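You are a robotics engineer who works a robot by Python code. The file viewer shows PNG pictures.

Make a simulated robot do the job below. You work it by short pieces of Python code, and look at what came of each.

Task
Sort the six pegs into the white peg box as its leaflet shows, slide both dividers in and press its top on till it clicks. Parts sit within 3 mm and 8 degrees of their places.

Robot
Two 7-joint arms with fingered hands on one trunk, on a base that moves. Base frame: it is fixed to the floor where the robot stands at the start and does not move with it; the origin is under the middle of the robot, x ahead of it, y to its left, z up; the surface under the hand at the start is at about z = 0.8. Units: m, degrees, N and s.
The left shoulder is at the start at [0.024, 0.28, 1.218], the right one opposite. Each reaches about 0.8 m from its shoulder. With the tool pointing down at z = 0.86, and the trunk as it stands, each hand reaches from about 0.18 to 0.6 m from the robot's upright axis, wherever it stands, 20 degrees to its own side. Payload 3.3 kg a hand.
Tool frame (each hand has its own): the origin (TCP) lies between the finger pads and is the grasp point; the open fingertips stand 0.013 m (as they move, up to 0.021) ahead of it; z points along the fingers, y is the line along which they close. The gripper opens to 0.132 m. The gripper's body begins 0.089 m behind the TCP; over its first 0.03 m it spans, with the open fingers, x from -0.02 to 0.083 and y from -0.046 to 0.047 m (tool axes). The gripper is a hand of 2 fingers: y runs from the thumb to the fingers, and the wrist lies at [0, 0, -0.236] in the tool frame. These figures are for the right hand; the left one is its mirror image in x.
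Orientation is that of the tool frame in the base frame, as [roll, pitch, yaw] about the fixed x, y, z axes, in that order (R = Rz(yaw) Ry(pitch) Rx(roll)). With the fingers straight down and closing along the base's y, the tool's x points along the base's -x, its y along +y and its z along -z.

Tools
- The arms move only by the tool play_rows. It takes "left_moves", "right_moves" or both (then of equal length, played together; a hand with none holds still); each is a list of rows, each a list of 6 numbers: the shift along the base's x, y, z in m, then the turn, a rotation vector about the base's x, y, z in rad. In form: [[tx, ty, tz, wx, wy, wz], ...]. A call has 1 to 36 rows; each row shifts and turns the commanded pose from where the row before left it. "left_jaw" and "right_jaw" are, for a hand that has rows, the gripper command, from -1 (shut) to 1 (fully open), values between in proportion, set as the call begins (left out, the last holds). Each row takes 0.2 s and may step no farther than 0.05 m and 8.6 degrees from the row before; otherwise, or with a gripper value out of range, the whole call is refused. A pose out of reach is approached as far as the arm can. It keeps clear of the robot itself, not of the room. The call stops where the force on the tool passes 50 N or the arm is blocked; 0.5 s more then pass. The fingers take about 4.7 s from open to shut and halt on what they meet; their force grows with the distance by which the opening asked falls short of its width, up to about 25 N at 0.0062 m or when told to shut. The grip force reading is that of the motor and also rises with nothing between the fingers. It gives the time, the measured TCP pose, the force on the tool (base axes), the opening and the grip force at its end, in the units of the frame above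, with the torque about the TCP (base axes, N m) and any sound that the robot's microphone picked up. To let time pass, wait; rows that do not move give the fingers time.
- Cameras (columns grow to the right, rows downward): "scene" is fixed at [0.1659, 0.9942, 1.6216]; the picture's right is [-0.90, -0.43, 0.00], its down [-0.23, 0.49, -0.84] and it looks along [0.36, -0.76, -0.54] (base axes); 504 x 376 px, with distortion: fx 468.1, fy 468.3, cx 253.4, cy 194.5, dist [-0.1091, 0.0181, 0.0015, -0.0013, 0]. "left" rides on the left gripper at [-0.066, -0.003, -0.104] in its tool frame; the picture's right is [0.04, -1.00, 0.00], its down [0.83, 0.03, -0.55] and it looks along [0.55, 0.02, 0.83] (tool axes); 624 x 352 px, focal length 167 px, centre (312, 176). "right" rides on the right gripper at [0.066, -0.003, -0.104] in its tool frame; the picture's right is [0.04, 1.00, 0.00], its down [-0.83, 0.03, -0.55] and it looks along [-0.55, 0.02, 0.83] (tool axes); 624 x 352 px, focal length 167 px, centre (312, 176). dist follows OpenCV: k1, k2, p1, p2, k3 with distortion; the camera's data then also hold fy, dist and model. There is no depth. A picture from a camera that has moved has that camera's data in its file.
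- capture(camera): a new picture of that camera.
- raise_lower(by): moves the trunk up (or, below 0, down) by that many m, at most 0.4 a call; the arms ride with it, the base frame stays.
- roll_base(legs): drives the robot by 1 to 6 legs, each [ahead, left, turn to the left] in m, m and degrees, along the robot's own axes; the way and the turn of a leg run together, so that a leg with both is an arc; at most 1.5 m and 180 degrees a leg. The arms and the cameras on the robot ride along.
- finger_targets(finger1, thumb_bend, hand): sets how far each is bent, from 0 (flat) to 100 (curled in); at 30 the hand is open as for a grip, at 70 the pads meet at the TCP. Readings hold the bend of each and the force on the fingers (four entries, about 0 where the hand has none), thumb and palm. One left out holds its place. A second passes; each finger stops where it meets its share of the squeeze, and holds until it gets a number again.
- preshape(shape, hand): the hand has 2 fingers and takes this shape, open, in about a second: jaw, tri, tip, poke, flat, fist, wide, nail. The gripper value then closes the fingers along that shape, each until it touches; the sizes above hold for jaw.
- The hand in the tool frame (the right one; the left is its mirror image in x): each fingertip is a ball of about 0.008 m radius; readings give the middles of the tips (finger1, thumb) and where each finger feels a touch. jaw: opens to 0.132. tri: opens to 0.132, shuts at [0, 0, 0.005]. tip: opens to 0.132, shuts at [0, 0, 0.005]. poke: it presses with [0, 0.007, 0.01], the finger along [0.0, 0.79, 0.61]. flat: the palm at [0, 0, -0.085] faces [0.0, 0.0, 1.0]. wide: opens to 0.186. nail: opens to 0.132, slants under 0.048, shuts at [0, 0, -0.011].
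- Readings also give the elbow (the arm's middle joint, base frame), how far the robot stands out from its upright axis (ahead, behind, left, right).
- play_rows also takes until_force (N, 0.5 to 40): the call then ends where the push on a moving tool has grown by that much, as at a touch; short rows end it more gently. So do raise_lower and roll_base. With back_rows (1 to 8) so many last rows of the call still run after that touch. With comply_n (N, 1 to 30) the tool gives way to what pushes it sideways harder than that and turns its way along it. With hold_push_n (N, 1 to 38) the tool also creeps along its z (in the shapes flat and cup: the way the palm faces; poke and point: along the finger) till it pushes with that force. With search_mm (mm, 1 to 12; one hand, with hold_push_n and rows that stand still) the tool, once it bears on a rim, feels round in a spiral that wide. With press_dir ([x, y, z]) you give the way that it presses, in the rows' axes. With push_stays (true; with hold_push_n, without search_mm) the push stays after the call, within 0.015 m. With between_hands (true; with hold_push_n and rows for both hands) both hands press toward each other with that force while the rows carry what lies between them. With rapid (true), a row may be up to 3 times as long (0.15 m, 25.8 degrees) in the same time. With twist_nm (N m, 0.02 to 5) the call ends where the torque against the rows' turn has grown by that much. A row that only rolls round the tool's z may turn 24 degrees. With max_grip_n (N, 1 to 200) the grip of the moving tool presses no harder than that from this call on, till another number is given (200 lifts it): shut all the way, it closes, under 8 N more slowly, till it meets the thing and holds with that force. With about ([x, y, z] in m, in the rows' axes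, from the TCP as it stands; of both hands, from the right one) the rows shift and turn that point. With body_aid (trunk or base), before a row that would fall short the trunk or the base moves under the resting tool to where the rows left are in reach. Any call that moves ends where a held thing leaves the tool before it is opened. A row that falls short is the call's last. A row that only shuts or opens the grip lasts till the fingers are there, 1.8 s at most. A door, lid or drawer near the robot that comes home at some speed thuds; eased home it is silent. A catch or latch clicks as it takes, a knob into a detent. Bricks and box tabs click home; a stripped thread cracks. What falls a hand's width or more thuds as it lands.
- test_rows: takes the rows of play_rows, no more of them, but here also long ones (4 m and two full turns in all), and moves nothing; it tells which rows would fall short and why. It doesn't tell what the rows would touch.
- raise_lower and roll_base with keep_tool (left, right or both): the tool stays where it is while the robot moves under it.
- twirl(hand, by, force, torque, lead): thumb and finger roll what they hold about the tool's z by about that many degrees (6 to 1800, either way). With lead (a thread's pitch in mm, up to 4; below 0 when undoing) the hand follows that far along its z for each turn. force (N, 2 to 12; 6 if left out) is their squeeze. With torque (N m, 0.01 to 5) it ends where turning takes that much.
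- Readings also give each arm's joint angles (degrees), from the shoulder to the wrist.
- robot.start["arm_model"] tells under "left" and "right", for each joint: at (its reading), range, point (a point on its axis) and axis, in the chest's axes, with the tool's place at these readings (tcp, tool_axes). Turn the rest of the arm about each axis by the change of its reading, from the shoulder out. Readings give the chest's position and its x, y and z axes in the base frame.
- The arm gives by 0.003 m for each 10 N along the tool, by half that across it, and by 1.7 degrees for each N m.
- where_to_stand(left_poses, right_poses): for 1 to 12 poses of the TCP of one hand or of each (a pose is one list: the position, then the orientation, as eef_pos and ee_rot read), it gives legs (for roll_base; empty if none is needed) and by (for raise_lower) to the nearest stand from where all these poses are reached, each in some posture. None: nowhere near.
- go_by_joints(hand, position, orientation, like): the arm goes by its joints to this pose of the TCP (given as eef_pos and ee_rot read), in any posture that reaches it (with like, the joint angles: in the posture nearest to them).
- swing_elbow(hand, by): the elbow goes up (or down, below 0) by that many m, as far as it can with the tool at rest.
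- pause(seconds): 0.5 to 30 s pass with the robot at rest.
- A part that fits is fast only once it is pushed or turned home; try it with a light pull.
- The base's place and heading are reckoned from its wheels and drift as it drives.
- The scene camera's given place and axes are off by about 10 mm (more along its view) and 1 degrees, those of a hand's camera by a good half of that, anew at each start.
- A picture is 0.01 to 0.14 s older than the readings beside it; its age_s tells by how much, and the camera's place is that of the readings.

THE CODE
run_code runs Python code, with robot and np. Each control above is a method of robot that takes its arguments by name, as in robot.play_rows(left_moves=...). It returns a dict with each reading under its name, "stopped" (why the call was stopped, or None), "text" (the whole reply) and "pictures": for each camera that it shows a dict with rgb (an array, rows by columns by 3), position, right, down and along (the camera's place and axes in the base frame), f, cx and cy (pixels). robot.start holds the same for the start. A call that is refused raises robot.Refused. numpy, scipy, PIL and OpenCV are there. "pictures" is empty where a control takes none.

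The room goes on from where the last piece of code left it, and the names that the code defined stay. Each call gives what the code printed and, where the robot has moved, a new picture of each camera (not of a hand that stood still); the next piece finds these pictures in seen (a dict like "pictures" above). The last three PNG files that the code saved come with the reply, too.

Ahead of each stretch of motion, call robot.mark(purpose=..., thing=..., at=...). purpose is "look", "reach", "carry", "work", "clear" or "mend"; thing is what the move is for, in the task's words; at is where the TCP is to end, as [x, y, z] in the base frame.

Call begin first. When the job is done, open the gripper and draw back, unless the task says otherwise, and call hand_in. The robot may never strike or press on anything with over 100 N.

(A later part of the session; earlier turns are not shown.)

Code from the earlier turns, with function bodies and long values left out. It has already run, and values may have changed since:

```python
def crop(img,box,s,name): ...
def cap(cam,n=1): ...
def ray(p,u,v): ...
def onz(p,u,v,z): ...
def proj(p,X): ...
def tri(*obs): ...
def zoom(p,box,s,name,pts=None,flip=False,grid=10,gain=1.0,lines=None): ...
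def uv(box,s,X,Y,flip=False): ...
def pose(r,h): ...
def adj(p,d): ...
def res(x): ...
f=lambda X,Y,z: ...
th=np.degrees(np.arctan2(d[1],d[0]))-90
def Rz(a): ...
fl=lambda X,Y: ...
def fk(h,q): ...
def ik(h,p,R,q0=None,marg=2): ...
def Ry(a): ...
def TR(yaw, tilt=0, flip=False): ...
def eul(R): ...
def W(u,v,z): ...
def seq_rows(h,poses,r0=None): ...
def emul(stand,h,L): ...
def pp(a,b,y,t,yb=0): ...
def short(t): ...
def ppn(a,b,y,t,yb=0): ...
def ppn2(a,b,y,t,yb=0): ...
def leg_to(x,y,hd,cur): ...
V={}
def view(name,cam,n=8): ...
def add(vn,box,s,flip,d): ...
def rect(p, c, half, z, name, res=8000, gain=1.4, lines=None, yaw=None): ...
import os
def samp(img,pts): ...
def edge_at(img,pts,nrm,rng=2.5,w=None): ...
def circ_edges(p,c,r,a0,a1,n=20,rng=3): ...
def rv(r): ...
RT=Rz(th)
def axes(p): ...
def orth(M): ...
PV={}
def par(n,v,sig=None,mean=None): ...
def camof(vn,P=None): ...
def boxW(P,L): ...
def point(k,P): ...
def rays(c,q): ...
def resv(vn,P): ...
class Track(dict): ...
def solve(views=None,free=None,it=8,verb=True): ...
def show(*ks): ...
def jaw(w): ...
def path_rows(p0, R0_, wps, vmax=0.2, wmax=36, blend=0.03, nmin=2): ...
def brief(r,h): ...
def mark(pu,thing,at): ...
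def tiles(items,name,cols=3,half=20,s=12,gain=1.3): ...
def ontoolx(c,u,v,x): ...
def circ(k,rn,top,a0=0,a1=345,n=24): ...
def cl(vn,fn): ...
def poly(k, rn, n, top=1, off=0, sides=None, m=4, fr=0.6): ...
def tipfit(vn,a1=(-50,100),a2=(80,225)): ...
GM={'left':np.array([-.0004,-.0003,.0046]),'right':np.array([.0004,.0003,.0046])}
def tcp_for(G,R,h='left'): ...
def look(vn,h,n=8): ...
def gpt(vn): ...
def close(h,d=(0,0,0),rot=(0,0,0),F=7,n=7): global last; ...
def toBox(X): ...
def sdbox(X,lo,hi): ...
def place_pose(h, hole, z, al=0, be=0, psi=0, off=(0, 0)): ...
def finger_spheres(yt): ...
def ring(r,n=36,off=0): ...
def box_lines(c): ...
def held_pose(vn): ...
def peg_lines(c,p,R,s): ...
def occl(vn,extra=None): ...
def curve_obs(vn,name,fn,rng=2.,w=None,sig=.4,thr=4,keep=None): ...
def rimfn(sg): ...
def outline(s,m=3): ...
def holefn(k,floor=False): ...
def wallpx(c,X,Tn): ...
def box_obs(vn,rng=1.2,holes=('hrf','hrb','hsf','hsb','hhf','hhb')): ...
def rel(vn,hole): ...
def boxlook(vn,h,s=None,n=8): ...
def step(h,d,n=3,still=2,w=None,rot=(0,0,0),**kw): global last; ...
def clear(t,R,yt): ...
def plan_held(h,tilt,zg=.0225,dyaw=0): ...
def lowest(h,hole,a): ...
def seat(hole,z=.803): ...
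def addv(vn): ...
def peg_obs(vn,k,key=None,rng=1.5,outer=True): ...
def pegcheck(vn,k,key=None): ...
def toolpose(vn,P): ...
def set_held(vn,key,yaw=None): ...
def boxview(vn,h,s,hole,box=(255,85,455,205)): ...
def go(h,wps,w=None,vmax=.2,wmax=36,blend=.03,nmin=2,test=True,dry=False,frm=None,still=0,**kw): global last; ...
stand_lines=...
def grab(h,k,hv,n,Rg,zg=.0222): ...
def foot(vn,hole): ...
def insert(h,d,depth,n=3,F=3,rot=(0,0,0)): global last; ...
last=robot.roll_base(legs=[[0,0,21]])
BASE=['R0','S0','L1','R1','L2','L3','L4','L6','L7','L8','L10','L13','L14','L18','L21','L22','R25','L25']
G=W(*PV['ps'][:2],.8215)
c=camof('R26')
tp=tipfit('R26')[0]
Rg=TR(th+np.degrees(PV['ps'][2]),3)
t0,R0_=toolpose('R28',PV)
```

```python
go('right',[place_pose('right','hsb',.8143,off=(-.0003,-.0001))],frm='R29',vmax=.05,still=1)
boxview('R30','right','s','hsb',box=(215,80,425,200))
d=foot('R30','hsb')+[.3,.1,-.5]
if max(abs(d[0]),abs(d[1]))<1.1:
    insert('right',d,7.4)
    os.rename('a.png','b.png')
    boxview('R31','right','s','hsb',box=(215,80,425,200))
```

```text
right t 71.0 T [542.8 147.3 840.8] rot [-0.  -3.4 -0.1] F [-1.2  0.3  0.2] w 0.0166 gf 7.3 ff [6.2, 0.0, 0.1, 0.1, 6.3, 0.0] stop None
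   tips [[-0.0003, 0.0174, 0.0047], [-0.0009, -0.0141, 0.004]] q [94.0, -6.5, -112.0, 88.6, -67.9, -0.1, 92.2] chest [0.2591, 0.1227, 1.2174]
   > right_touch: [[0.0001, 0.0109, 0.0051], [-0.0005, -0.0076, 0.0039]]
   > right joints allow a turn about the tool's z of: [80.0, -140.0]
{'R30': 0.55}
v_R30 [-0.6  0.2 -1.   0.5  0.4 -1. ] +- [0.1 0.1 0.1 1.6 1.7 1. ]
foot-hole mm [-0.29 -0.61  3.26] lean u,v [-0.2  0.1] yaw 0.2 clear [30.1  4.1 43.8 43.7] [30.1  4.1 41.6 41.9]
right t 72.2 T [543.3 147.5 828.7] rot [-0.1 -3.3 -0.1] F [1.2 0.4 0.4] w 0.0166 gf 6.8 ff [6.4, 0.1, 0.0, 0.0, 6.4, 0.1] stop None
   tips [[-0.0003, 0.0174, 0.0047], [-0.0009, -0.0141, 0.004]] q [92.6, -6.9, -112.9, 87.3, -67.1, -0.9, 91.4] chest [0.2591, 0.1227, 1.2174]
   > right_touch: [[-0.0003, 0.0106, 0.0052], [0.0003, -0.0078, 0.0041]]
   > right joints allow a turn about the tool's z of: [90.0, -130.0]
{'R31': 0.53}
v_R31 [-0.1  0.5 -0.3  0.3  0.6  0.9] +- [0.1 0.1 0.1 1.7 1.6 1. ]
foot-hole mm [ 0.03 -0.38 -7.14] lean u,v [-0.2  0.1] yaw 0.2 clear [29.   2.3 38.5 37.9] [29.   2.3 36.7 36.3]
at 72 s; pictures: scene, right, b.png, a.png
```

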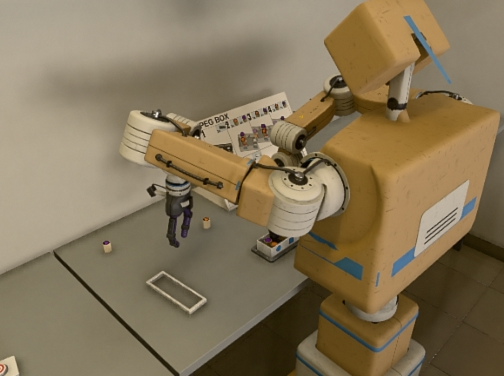

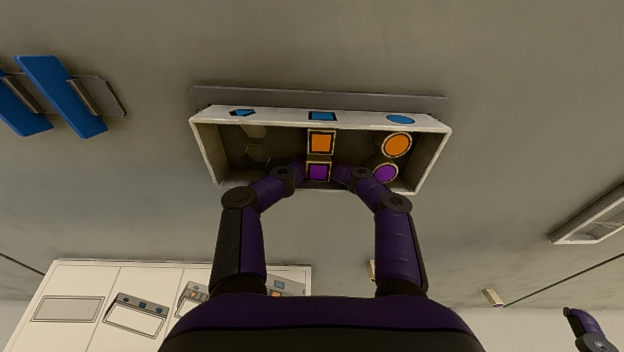

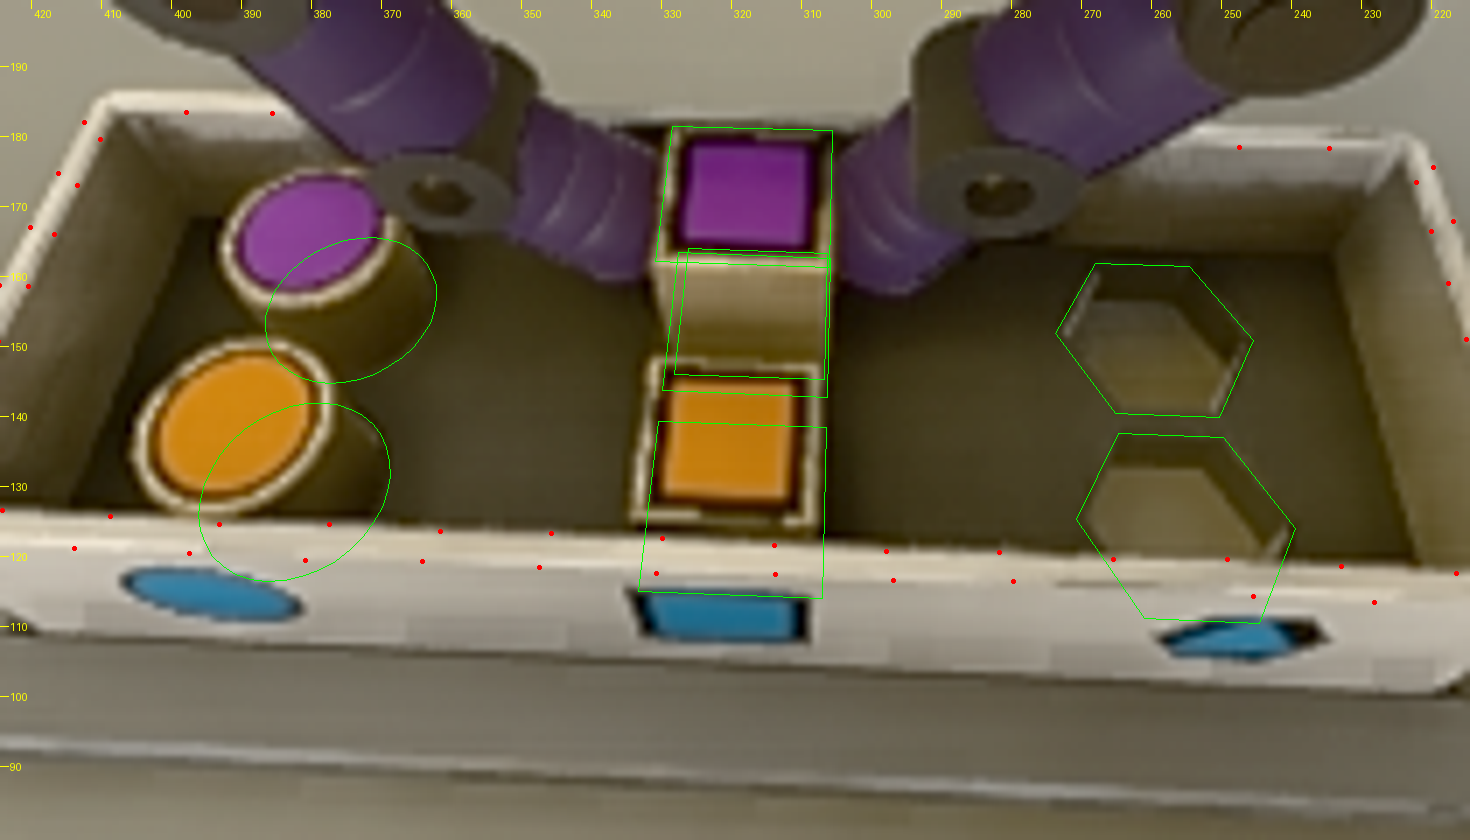

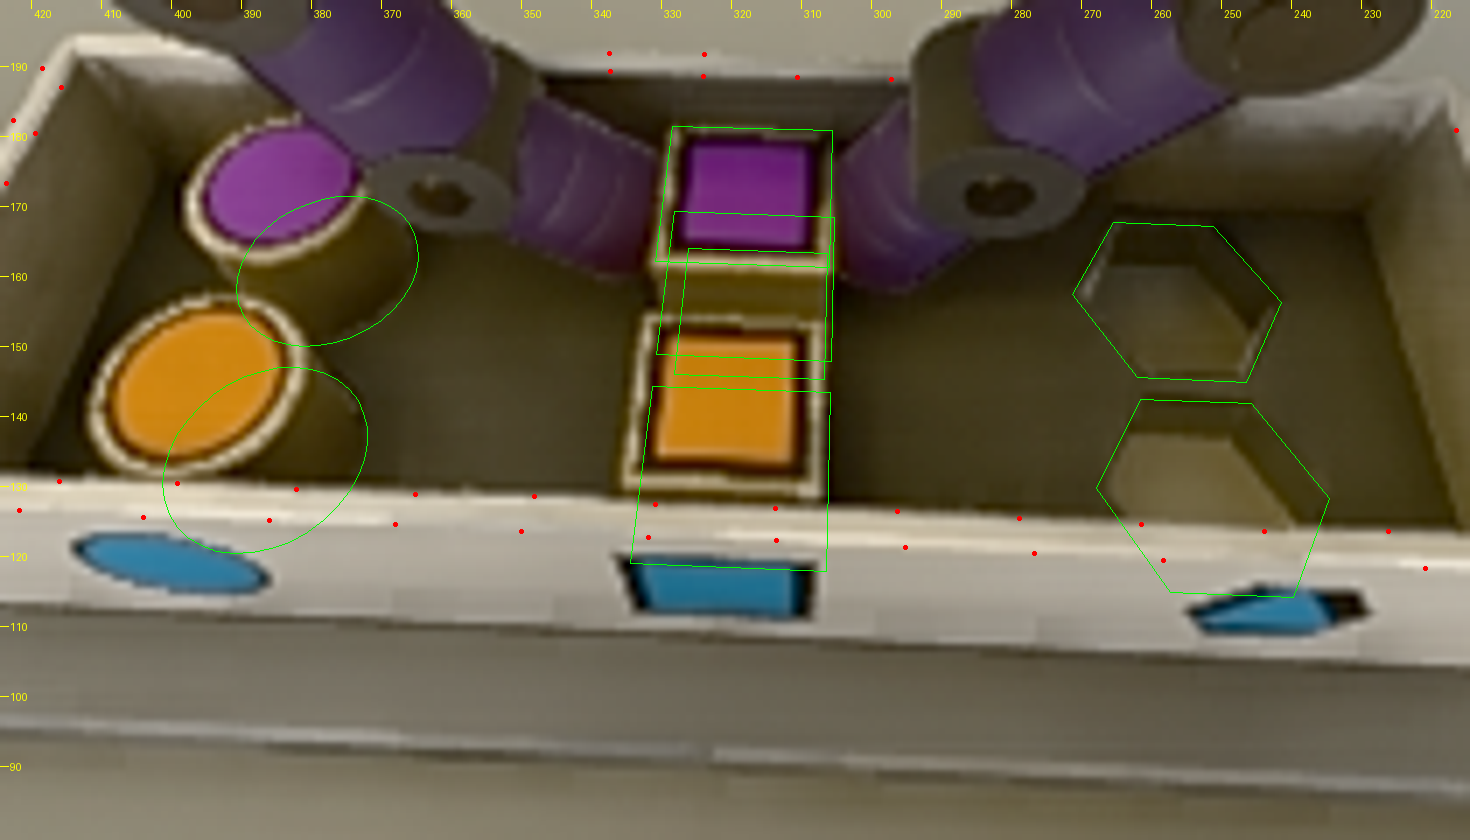

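```python
t,R=toolpose('R31',PV); park=W(.50,-.027,.90)
mark('clear','purple square peg',park)
step('right',(0,0,-.3),n=1,still=1,w=.029)
go('right',[(t+[0,0,.055],R),(park,TR(th,0))],frm=(t-[0,0,.0003],R),vmax=.16,blend=.02,still=1)
look('R32','right',10); c=camof('R32')
zoom(V['R32'],(240,40,624,190),4,'a.png',lines=box_lines(c)[:1]+sum([peg_lines(c,*seat(k))[1:] for k in('hrf','hrb','hsf','hsb')],[]),gain=1.4,flip=True)
def pegclear(t,R,yt,holes):
    C,r=finger_spheres(yt); X=toBox(C@R.T+t); o=[]
    for k in holes:
        d=X-toBox(point(k,PV)); s=k[1]
        if s=='r': e=np.hypot(d[:,0],d[:,1])-.0104
        else:
            n={'s':4,'h':6}[s]; a=np.arange(n)*2*np.pi/n; e=(d[:,:2]@np.stack([np.cos(a),np.sin(a)])).max(1)-{'s':.0095,'h':.0104}[s]
            if s=='s': e=np.where(e>0,np.linalg.norm(np.maximum(np.abs(d[:,:2])-.0095,0),axis=1),e)
        o.append((np.hypot(np.maximum(e,0),np.maximum(X[:,2]-.8295,0))-r).min()*1000)
    return np.round(o,1)
plan_held('left',0,dyaw=30)
for a in[(2,11,0),(4,10,0),(6,9,0),(3,9,0),(4,8,0)]: print('oh',a,lowest('left','hhf',a),pegclear(*place_pose('left','hhf',.809,*a),.0195,['hsf','hsb']))
plan_held('left',5,dyaw=-30)
for a in[(2,-11,0),(4,-10,0),(6,-9,0),(3,-9,0),(4,-8,0),(6,-7,0)]: print('ph',a,lowest('left','hhb',a),pegclear(*place_pose('left','hhb',.809,*a),.0162,['hhf','hsf','hsb']))
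```

```text
right t 73.4 T [543.4 147.6 828.9] rot [-0.  -3.4 -0.1] F [ 0.1  0.3 -0.1] w 0.0297 gf 0.0 ff [0.0, 0.0, 0.0, 0.0, 0.1, 0.0] stop None
   tips [[-0.0002, 0.0238, 0.0047], [-0.0006, -0.0231, 0.0043]] q [92.7, -6.9, -112.9, 87.4, -67.1, -1.0, 91.5] chest [0.2591, 0.1227, 1.2174]
   > right joints allow a turn about the tool's z of: [90.0, -130.0]
right t 76.6 T [500.5 -26.7 899.4] rot [-0.  -0.1 -0.1] F [-0.8 -0.2 -0.7] w 0.0297 gf 0.1 ff [0.1, 0.0, 0.1, 0.0, 0.0, 0.0] stop None
   tips [[-0.0002, 0.0238, 0.0047], [-0.0006, -0.0231, 0.0043]] q [107.6, 28.2, -115.3, 124.1, -67.8, 2.2, 90.2] chest [0.2586, 0.123, 1.2176]
   > right joints allow a turn about the tool's z of: [80.0, -260.0]
oh (2, 11, 0) [(0.8023, array([ 0.7,  3.2, 85.6,  0.4])), (0.8138, array([ 0.1,  7. , 88.1,  2. ]))] [12.1 10.6]
oh (4, 10, 0) [(0.8023, array([ 0.2,  3.9, 83.2,  1.7])), (0.8143, array([ 0.1,  7.4, 85.9,  3.1]))] [10.5  9.2]
oh (6, 9, 0) [(0.8063, array([ 0.1,  5.4, 82. ,  4.2])), (0.8145, array([ 0. ,  7.6, 83.6,  4.1]))] [8.9 7.8]
oh (3, 9, 0) [(0.808, array([ 0.1,  6.2, 86.5,  2.9])), (0.8155, array([ 0.1,  9.6, 88. ,  2.9]))] [11.3 10.3]
oh (4, 8, 0) [(0.8123, array([ 0.1,  8.8, 86.9,  4.9])), (0.8158, array([-0. , 10.1, 87. ,  3.5]))] [10.4  9.7]
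ph (2, -11, 0) [(0.804, array([ 1.4,  1.9, 88.1,  0. ])), (0.81, array([ 3. ,  0.3, 88.6,  0.1]))] [ 0.7 12.8 14.7]
ph (4, -10, 0) [(0.8023, array([ 2. ,  1.5, 85.3,  0.7])), (0.8123, array([ 4.3,  0.1, 87.1,  1.9]))] [ 1.5 11.3 13.1]
ph (6, -9, 0) [(0.8023, array([ 2.5,  1. , 83. ,  2.1])), (0.8133, array([ 5.1,  0.1, 85.1,  3.3]))] [ 2.4  9.9 11.5]
ph (3, -9, 0) [(0.8023, array([ 2.6,  0.9, 86.7, -0. ])), (0.8143, array([ 6.8,  0.1, 89.4,  2.1]))] [ 1.4 12.4 13.9]
ph (4, -8, 0) [(0.8023, array([ 3.2,  0.4, 85.6,  0.7])), (0.815, array([ 7.8,  0.1, 88.6,  2.8]))] [ 1.9 11.8 13.1]
ph (6, -7, 0) [(0.8063, array([ 4.9,  0.1, 84.5,  3.4])), (0.815, array([ 7.7, -0. , 86.2,  3.7]))] [ 2.7 10.4 11.5]
at 77 s; pictures: scene, right, a.png
```

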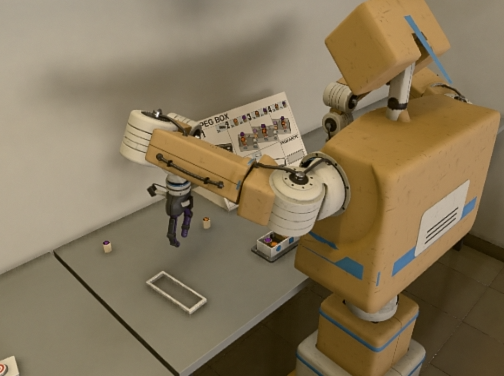

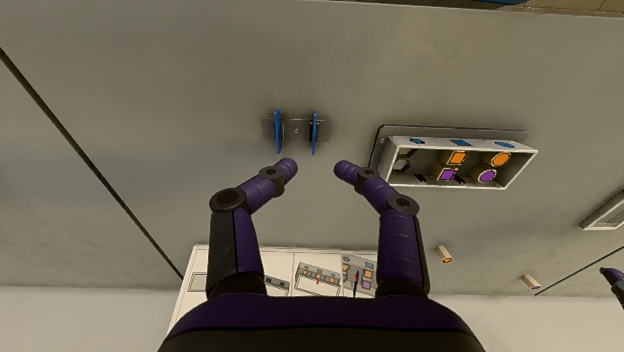

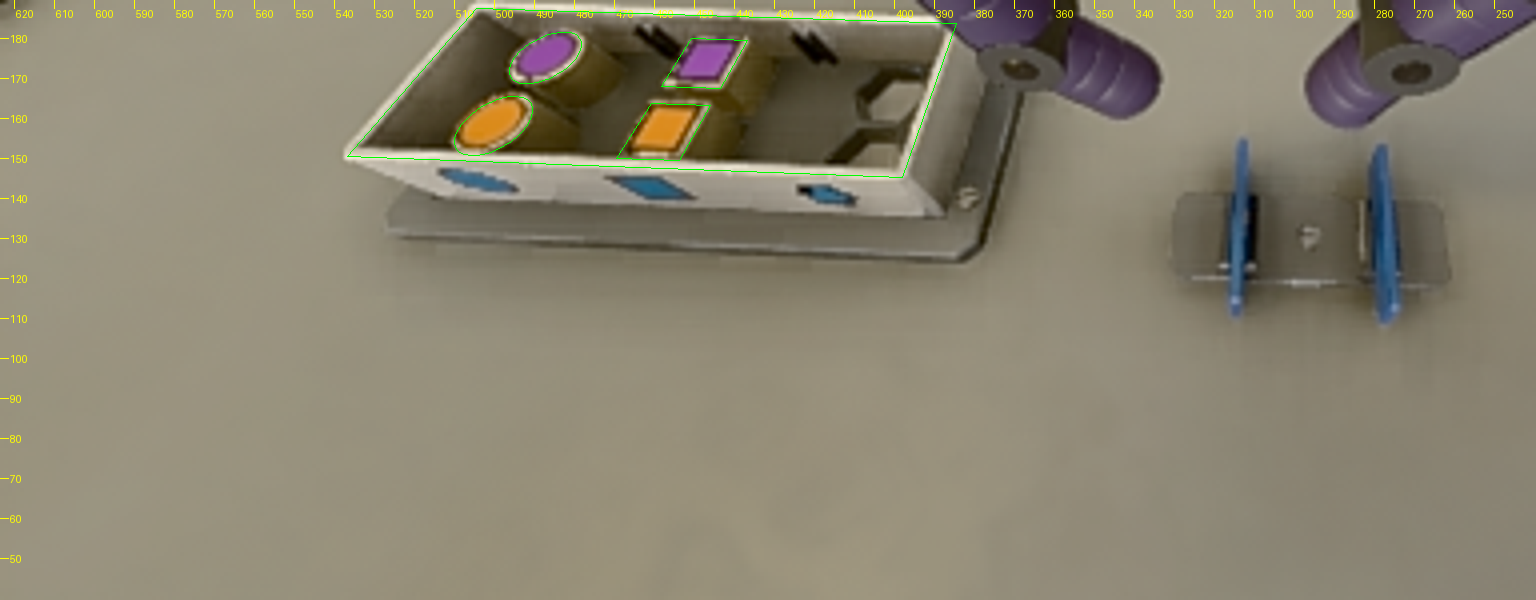

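```python
for dy in(22,18,14):
    plan_held('left',0,dyaw=dy)
    for a in[(8,6,0),(7,7,0),(9,5,0),(8,7,0)]: print(dy,'oh',a,lowest('left','hhf',a),pegclear(*place_pose('left','hhf',.809,*a),.0198,['hsf','hsb']))
    plan_held('left',5,dyaw=-dy)
    for a in[(8,-6,0),(7,-7,0),(9,-5,0),(9,-4,0)]: print(dy,'ph',a,lowest('left','hhb',a),pegclear(*place_pose('left','hhb',.809,*a),.0165,['hhf','hsf','hsb']))
def after_turn(h,turn,wps):
    x,y,_=last['robot x, y, heading']; c=np.array([x,y,0]); Q=Rz(-turn)
    t=robot.test_rows(**{h+'_moves':seq_rows(h,[(Q@(p-c)+c,Q@R) for p,R in wps],last)})['text']; return short(t)
def job(k,hole,tilt,dy,a):
    plan_held('left',tilt,dyaw=dy); Rg=TR(th+np.degrees(PV[k][2])-dy,tilt); G=W(*PV[k][:2],.8225)
    return [(tcp_for(G+[0,0,z],Rg),Rg) for z in(.05,0,.05)]+[place_pose('left',hole,z,*a) for z in(.86,.808,.85)]
for turn in(-21,-24,-27):
    for tilt in(5,10): print(turn,tilt,after_turn('left',turn,job('oh','hhf',0,18,(8,6.5,0))+job('ph','hhb',tilt,-18,(8.5,-5,0))))
```

```text
22 oh (8, 6, 0) [(0.8023, array([ 0.5, 10.8, 76. ,  2.9])), (0.8115, array([ 0.1, 11.6, 77.8,  2.9]))] [6.4 6.5]
22 oh (7, 7, 0) [(0.8023, array([ 1. , 10.2, 77.2,  2.3])), (0.8048, array([ 0.1,  9.4, 76.5,  0.5]))] [7.2 7.1]
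22 oh (9, 5, 0) [(0.8038, array([ 0.1, 11.5, 75.3,  4. ])), (0.813, array([ 0.1, 12.7, 77.2,  3.8]))] [5.7 5.9]
22 oh (8, 7, 0) [(0.8023, array([ 1.1, 10.2, 75.9,  2.9])), (0.8035, array([ 0.1,  9.2, 74.8,  0.8]))] [6.3 6.2]
22 ph (8, -6, 0) [(0.8023, array([ 8.6,  1.9, 77.7,  2.2])), (0.8033, array([ 7.8,  0.7, 76.4,  0.1]))] [5.7 8.5 8.7]
22 ph (7, -7, 0) [(0.8023, array([ 7.9,  2.4, 78.8,  1.6])), (0.8053, array([ 7.2,  1.2, 78.2,  0.1]))] [5.2 9.1 9.4]
22 ph (9, -5, 0) [(0.8023, array([ 9.2,  1.4, 76.5,  2.9])), (0.8023, array([ 8.2,  0.2, 75. ,  0.5]))] [6.2 7.9 8. ]
22 ph (9, -4, 0) [(0.8023, array([10. ,  0.8, 76.6,  2.9])), (0.812, array([10.9,  0.1, 78.5,  3.1]))] [6.3 8.1 8.1]
18 oh (8, 6, 0) [(0.8023, array([ 1.8, 13.2, 75. ,  2.4])), (0.803, array([ 0.9, 12.4, 73.7,  0.1]))] [6.4 6.3]
18 oh (7, 7, 0) [(0.8023, array([ 2.4, 12.5, 76.2,  1.7])), (0.8053, array([ 1.5, 12. , 75.7,  0.1]))] [7.1 6.9]
18 oh (9, 5, 0) [(0.8023, array([ 1.3, 13.8, 73.9,  3. ])), (0.8023, array([ 0.4, 13. , 72.3,  0.5]))] [5.6 5.8]
18 oh (8, 7, 0) [(0.8023, array([ 2.4, 12.6, 75. ,  2.4])), (0.803, array([ 1.5, 11.8, 73.6,  0.1]))] [6.4 6.1]
18 ph (8, -6, 0) [(0.8023, array([10.8,  3. , 76.4,  1.8])), (0.8048, array([10.3,  2. , 75.6,  0.1]))] [6.6 8.  8.8]
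18 ph (7, -7, 0) [(0.8023, array([10.1,  3.4, 77.5,  1.1])), (0.8068, array([10. ,  2.4, 77.4,  0.1]))] [6.1 8.6 9.5]
18 ph (9, -5, 0) [(0.8023, array([11.5,  2.6, 75.2,  2.5])), (0.8025, array([10.6,  1.6, 73.7,  0. ]))] [7.1 7.4 8.1]
18 ph (9, -4, 0) [(0.8023, array([12.2,  2.1, 75.3,  2.4])), (0.8028, array([11.4,  1.2, 73.9,  0.1]))] [7.3 7.7 8.2]
14 oh (8, 6, 0) [(0.8023, array([ 3.1, 15.6, 74.3,  1.9])), (0.8048, array([ 2.4, 15.1, 73.5,  0.1]))] [5.8 6.6]
14 oh (7, 7, 0) [(0.8023, array([ 3.7, 15. , 75.5,  1.3])), (0.8068, array([ 2.9, 14.9, 75.4,  0.1]))] [6.5 7.1]
14 oh (9, 5, 0) [(0.8023, array([ 2.6, 16.3, 73.1,  2.6])), (0.8025, array([ 1.9, 15.7, 71.5,  0.1]))] [5.1 6.2]
14 oh (8, 7, 0) [(0.8023, array([ 3.7, 15. , 74.2,  1.9])), (0.8048, array([ 3. , 14.5, 73.4,  0.1]))] [5.7 6.3]
14 ph (8, -6, 0) [(0.8023, array([13.1,  4.1, 75.3,  1.4])), (0.806, array([13. ,  3.3, 74.9,  0. ]))] [7.4 7.9 8.2]
14 ph (7, -7, 0) [(0.8023, array([12.5,  4.5, 76.4,  0.8])), (0.808, array([12.9,  3.7, 76.8,  0. ]))] [7.  8.4 9. ]
14 ph (9, -5, 0) [(0.8023, array([13.8,  3.7, 74.1,  2.1])), (0.8038, array([13.3,  2.9, 72.9,  0. ]))] [7.9 7.3 7.4]
14 ph (9, -4, 0) [(0.8023, array([14.5,  3.3, 74.2,  2.1])), (0.8038, array([14.1,  2.5, 73. ,  0. ]))] [8.1 7.6 7.4]
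-21 5 OK
-21 10 OK
-24 5 OK
-24 10 OK
-27 5 OK
-27 10 OK
at 77 s; pictures: scene
```

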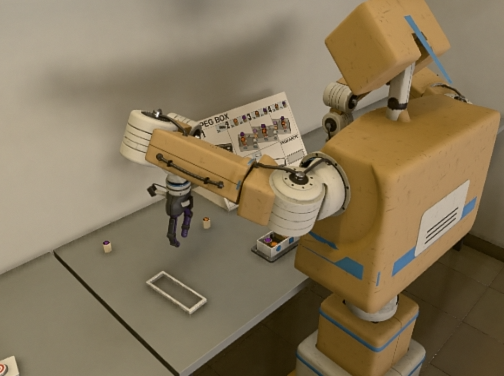

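```python
Rg=TR(th+np.degrees(PV['oh'][2])-22,0); G=W(*PV['oh'][:2],.8225)
mark('reach','orange six-sided peg',tcp_for(G,Rg))
last=robot.roll_base(legs=[[0,0,-23]]); brief(last,'left'); print(last['robot x, y, heading'])
STAND=3; par('st3',np.zeros(6),[.003,.003,.0003,.001,.001,.008])
go('left',[(tcp_for(G+RT@[-.004,0,.045],Rg),Rg),(tcp_for(G+[0,0,.02],Rg),Rg)],w=.034,still=1,vmax=.12)
look('L33','left'); c=camof('L33')
zoom(V['L33'],(275,115,365,190),12,'a.png',lines=stand_lines(c,'oh'),gain=1.3)
```

```text
left t 78.3 T [701.7 230.1 898.8] rot [-0.2 -3.1  2.5] F [-0.1  1.5  0.3] w 0.0264 gf 0.0 ff [0.0, 0.0, 0.1, 0.0, 0.0, 0.0] stop None
   tips [[0.0004, 0.0211, 0.005], [-0.0004, -0.0223, 0.0048]] q [105.9, 25.4, -118.7, 91.1, -67.5, 9.6, -86.6] chest [0.2577, 0.1194, 1.2174]
[0.2518, 0.127, -44.9]
left t 80.8 T [748.4 256.2 847.2] rot [ -0.2   0.  -15.2] F [ 0.4 -0.4  1.3] w 0.0346 gf 0.1 ff [0.0, 0.0, 0.0, 0.0, 0.1, 0.0] stop None
   tips [[-0.0008, 0.0251, 0.0057], [0.001, -0.0256, 0.0052]] q [96.6, 24.7, -122.6, 71.0, -62.2, 14.0, -120.6] chest [0.2581, 0.1191, 1.226]
   > left joints allow a turn about the tool's z of: [60.0, -300.0]
at 81 s; pictures: scene, right, left, a.png
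```

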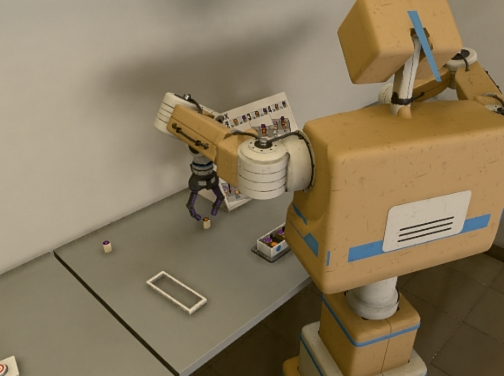

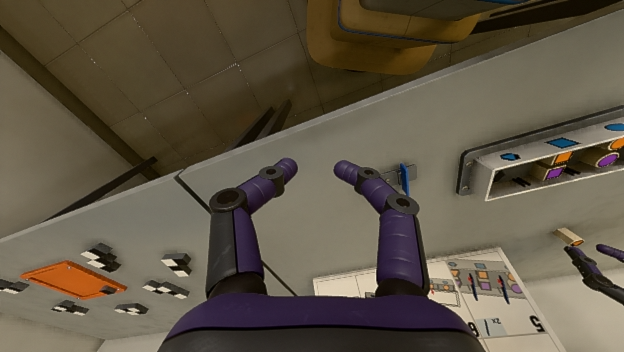

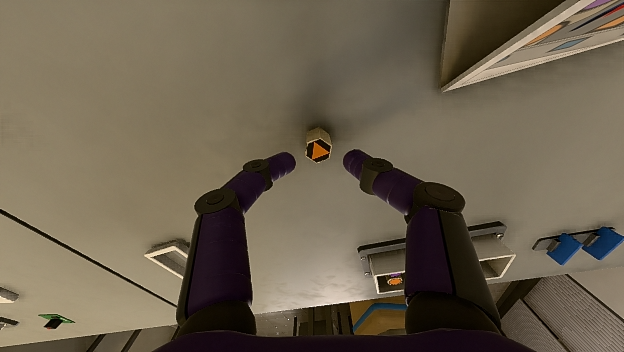

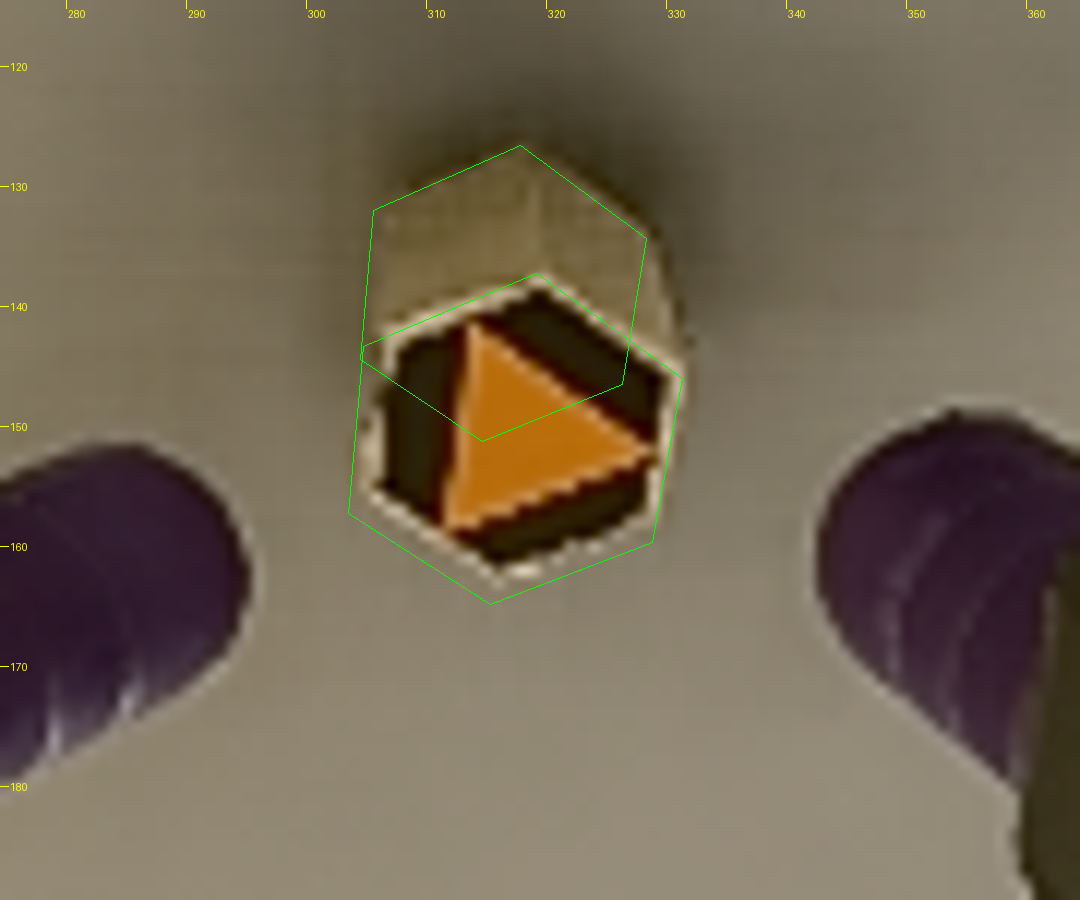

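```python
occl('L33')
for it in range(3):
    peg_obs('L33','oh',rng=1.8 if it==0 else 1.3,outer=it>0); box_obs('L33',1.,holes=()); solve(['L33'],['st3','v_L33'],it=3,verb=False)
BASE+=['R26','R29','R30','L33']
solve(BASE,it=3); show('st3','v_L33','oh','ah','box','rim','m_left','m_right')
GM['left']=np.array([0,-.0002,.0046])
Rg=TR(th+np.degrees(PV['oh'][2])-22,0)
grab('left','oh','L33',34,Rg,zg=.0225)
```

```text
{'R0': 0.99, 'S0': 0.42, 'L1': 0.76, 'R1': 0.54, 'L2': 0.68, 'L3': 0.59, 'L4': 0.51, 'L6': 0.79, 'L7': 0.92, 'L8': 0.64, 'L10': 0.36, 'L13': 0.56, 'L14': 0.73, 'L18': 0.5, 'L21': 0.68, 'L22': 0.68, 'R25': 0.77, 'L25': 0.49, 'R26': 0.49, 'R29': 0.69, 'R30': 0.53, 'L33': 0.59}
st3 [ 0.6 -1.2  0.2 -0.1 -0.8  3.2] +- [1.1 1.4 0.3 0.9 0.9 2.1]
v_L33 [ 0.  -0.1  0.7  0.   0.9  0.4] +- [0.6 0.6 0.5 1.6 1.5 1.7]
oh [749.6 256.9 115. ] +- [ 0.3  0.2 10.7]
ah [10.6] +- [0.1]
box [529.8 150.9  -1. ] +- [0.2 0.2 0.9]
rim [ 27.4  81.6 835.8] +- [0.  0.1 0.4]
m_left [ 7.2  6.9  3.1  1.9 -1.3 -8. ] +- [0.2 0.2 0.4 0.8 1.2 0.8]
m_right [ 6.7 -3.  -9.3 -1.7 -6.7  1. ] +- [0.3 0.3 0.5 1.3 1.6 1.1]
left t 81.9 T [749.6 257.8 826.3] rot [  0.1   0.4 -15.6] F [ 0.8 -0.5 -0.9] w 0.0346 gf 0.0 ff [0.0, 0.0, 0.0, 0.0, 0.0, 0.0] stop None
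   tips [[-0.0008, 0.0251, 0.0057], [0.001, -0.0256, 0.0052]] q [93.5, 22.9, -123.8, 67.1, -60.3, 14.5, -122.3] chest [0.2581, 0.1191, 1.2259]
   > left joints allow a turn about the tool's z of: [60.0, -310.0]
{'L34': 0.58}
peg-grip mm [-0.19  0.04 -0.43] tool [ 0.19 -0.01  0.43] peg yaw 6.9
left t 84.1 T [749.7 257.7 826.6] rot [  0.1   0.4 -15.6] F [-0.2  0.2 -1.1] w 0.0165 gf 7.2 ff [6.7, 0.0, 0.1, 0.0, 6.6, 0.1] stop None
   tips [[0.0001, 0.0163, 0.0056], [-0.0001, -0.0155, 0.0047]] q [93.6, 23.0, -123.7, 67.2, -60.3, 14.4, -122.3] chest [0.2581, 0.1191, 1.226]
   > left_mean force: [0.23, -0.23, -0.19]
   > left_touch: [[0.0012, 0.0101, 0.0048], [-0.0014, -0.0103, 0.0046]]
   > right_mean force: [-0.27, -0.07, 0.07]
   > left joints allow a turn about the tool's z of: [60.0, -310.0]
{'L35': 0.58}
peg-grip mm [-0.47  0.19 -0.71] tool [0.5  0.05 0.72] peg yaw 9.1
at 84 s; pictures: scene, left, a.png
```

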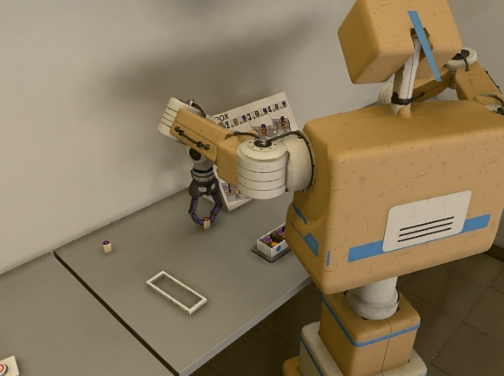

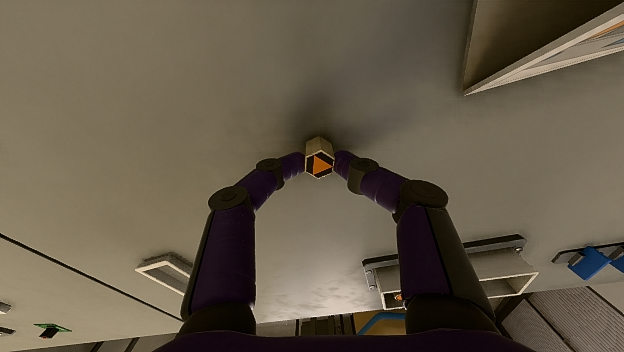

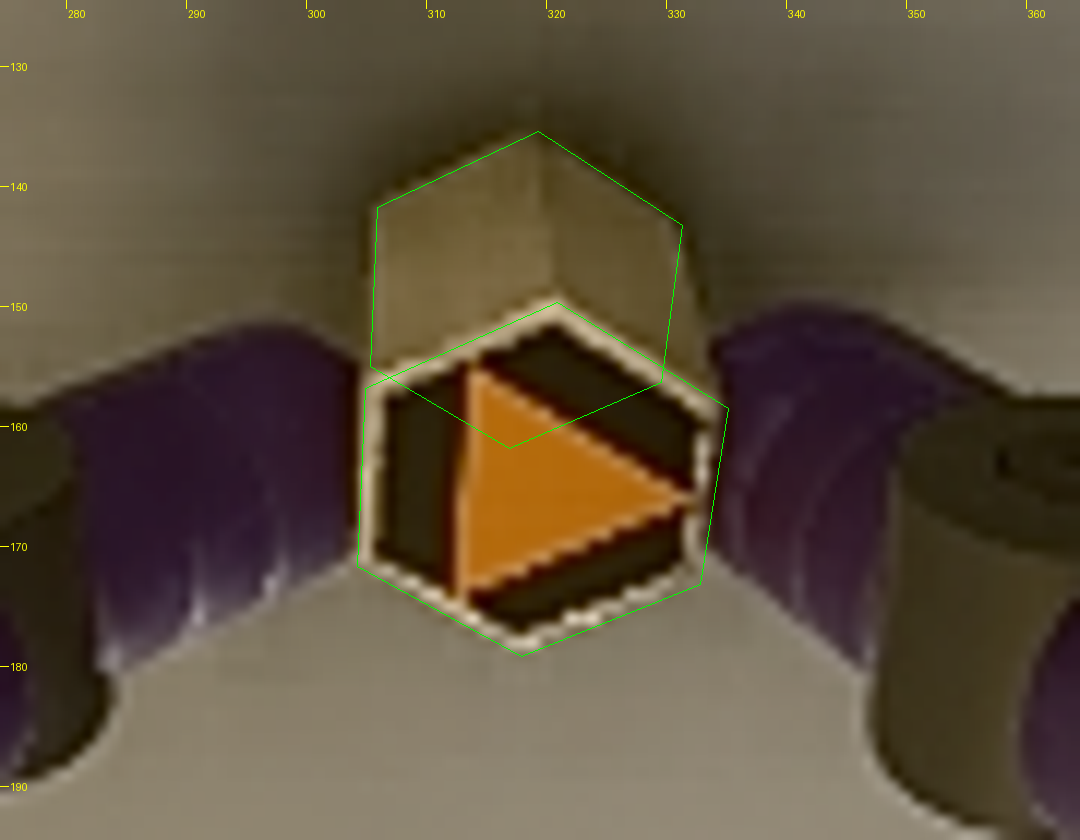

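```python
for a in[(6,8,0),(5.5,8.5,0),(6,7.5,0)]: print(a,lowest('left','hhf',a))
ang=(5.5,8,0); t0,R0_=toolpose('L35',PV)
mark('carry','orange six-sided peg',place_pose('left','hhf',.8085,*ang)[0])
go('left',[(t0+RT@[-.004,-.004,.05],R0_),place_pose('left','hhf',.864,*ang,off=(.004,.003)),place_pose('left','hhf',.839,*ang)],frm='L35',vmax=.16,blend=.025,still=2)
def inhand(vn,ref,k):
    # refit the held peg in the picture vn as if the hand still stood where it gripped
    nm=vn+'h'; V[nm]=dict(V[ref]); V[nm]['rgb']=V[vn]['rgb']; addv(nm); PV['v_'+nm][:]=PV['v_'+ref]; par(k+'4',PV[k+'3'])
    pegcheck(nm,k,k+'4'); print('change',((PV[k+'4']-PV[k+'3'])*[1000,1000,57.3]).round(2)); set_held(nm,k+'4')
boxview('L36','left','h','hhf',box=(185,85,395,215))
inhand('L36','L35','oh'); rel('L36','hhf')
```

```text
(6, 8, 0) [(0.8023, array([ 1.7,  7.2, 80. ,  1.7])), (0.805, array([ 0.7,  6.6, 79.3,  0.1]))]
(5.5, 8.5, 0) [(0.8023, array([ 2. ,  6.8, 80.5,  1.3])), (0.806, array([ 1. ,  6.6, 80.3,  0.1]))]
(6, 7.5, 0) [(0.8023, array([ 1.4,  7.5, 80. ,  1.6])), (0.805, array([ 0.4,  7. , 79.4,  0. ]))]
left t 88.0 T [519.8  98.8 866.2] rot [ -8.4   5.1 -25.1] F [ 0.  -0.3 -0.4] w 0.0165 gf 7.2 ff [6.4, 0.0, 0.0, 0.1, 6.5, 0.1] stop None
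   tips [[0.0001, 0.0163, 0.0056], [-0.0001, -0.0155, 0.0047]] q [93.0, 6.2, -106.9, 94.8, -64.9, 5.5, -89.9] chest [0.2576, 0.1185, 1.2254]
   > left_mean force: [-0.12, -0.1, -0.1]
   > left_touch: [[0.0012, 0.0107, 0.0049], [-0.0011, -0.0094, 0.0057]]
   > right_mean force: [-0.15, 0.02, -0.07]
   > left joints allow a turn about the tool's z of: [90.0, -270.0]
{'L36': 0.76}
v_L36 [ 0.3  0.6  0.4 -0.2 -0.1 -2.5] +- [0.1 0.1 0.2 1.7 1.8 1.1]
foot-hole mm [-0.33 -0.99 27.28] lean u,v [7.8 5.6] yaw -0.0 clear [21.6 28.9 98.  21.8] [21.6 27.5 95.8 21.2]
{'L36h': 0.6}
peg-grip mm [-0.48  0.19 -0.71] tool [0.51 0.06 0.72] peg yaw 8.8
change [-0.01  0.01 -0.29]
foot-hole mm [-0.33 -0.98 27.28] lean u,v [7.8 5.6] yaw -0.3 clear [21.6 28.9 98.  21.8] [21.6 27.5 95.8 21.2]
at 88 s; pictures: scene, left, a.png
```

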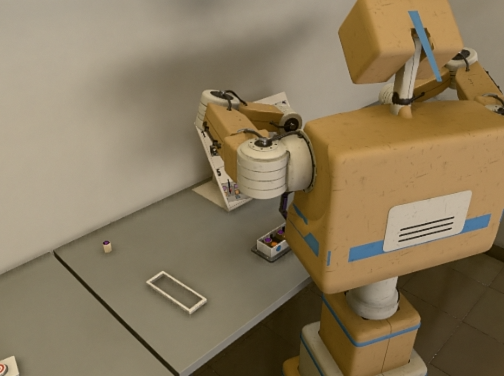

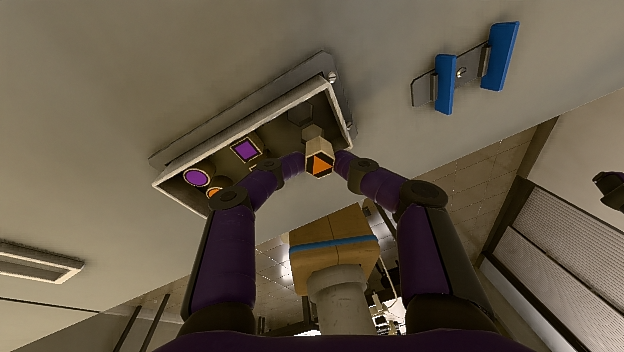

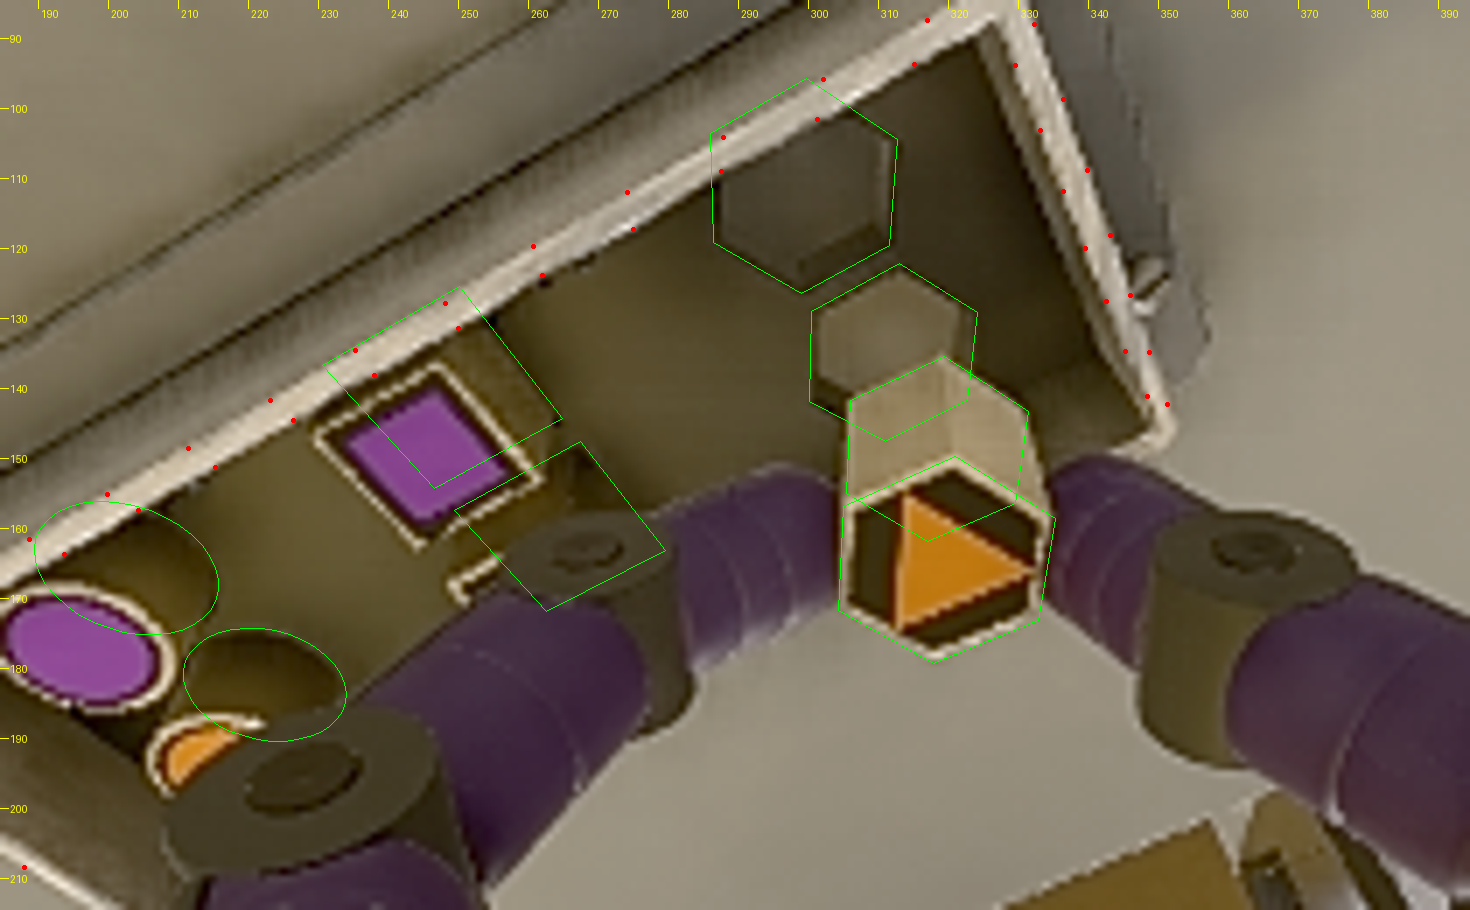

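```python
go('left',[place_pose('left','hhf',.8158,*ang,off=(-.0002,-.0002))],frm='L36',vmax=.05,still=1)
boxview('L37','left','h','hhf',box=(185,85,395,215))
d=foot('L37','hhf')+[.2,.15,0]
if max(abs(d[0]),abs(d[1]))<1.2:
    insert('left',d,2.8)
    os.rename('a.png','b.png')
    boxview('L38','left','h','hhf',box=(185,85,395,215))
```

```text
left t 89.3 T [521.6 101.  842.9] rot [ -8.3   5.2 -24.9] F [ 0.3 -0.1 -0.5] w 0.0165 gf 7.0 ff [6.4, 0.0, 0.0, 0.0, 6.6, 0.0] stop None
   tips [[0.0001, 0.0163, 0.0056], [-0.0001, -0.0155, 0.0047]] q [90.2, 5.8, -108.8, 92.6, -63.0, 3.5, -91.9] chest [0.2576, 0.1185, 1.2254]
   > left_touch: [[0.0005, 0.0097, 0.0051], [-0.0011, -0.0099, 0.0056]]
   > left joints allow a turn about the tool's z of: [100.0, -270.0]
{'L37': 0.74}
v_L37 [-0.4 -0.3  0.1 -0.5 -0.6 -2.6] +- [0.1 0.1 0.2 1.6 1.6 1.1]
foot-hole mm [0.42 0.53 4.04] lean u,v [7.8 5.6] yaw -0.3 clear [ 3.6 12.  84.8  6.1] [ 2.6 11.  83.4  3.5]
left t 90.4 T [519.7  98.8 835.2] rot [ -8.4   5.2 -25.1] F [ 0.5 -0.5  1.1] w 0.0165 gf 7.0 ff [6.6, 0.1, 0.0, 0.0, 6.6, 0.0] stop None
   tips [[0.0001, 0.0163, 0.0056], [-0.0001, -0.0155, 0.0047]] q [89.3, 5.4, -109.3, 91.7, -62.4, 3.0, -92.5] chest [0.2575, 0.1184, 1.2253]
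   > left_touch: [[0.0015, 0.0104, 0.005], [-0.0008, -0.0096, 0.0043]]
   > left joints allow a turn about the tool's z of: [100.0, -270.0]
{'L38': 0.76}
v_L38 [-0.3  0.6  0.1 -0.6 -0.4 -3.8] +- [0.1 0.1 0.2 1.6 1.5 1. ]
foot-hole mm [-1.15 -0.21 -3.22] lean u,v [7.8 5.5] yaw -0.5 clear [ 0.9  9.6 82.8  3.1] [-0.4  8.5 81.3  0.6]
at 90 s; pictures: scene, left, b.png, a.png
```

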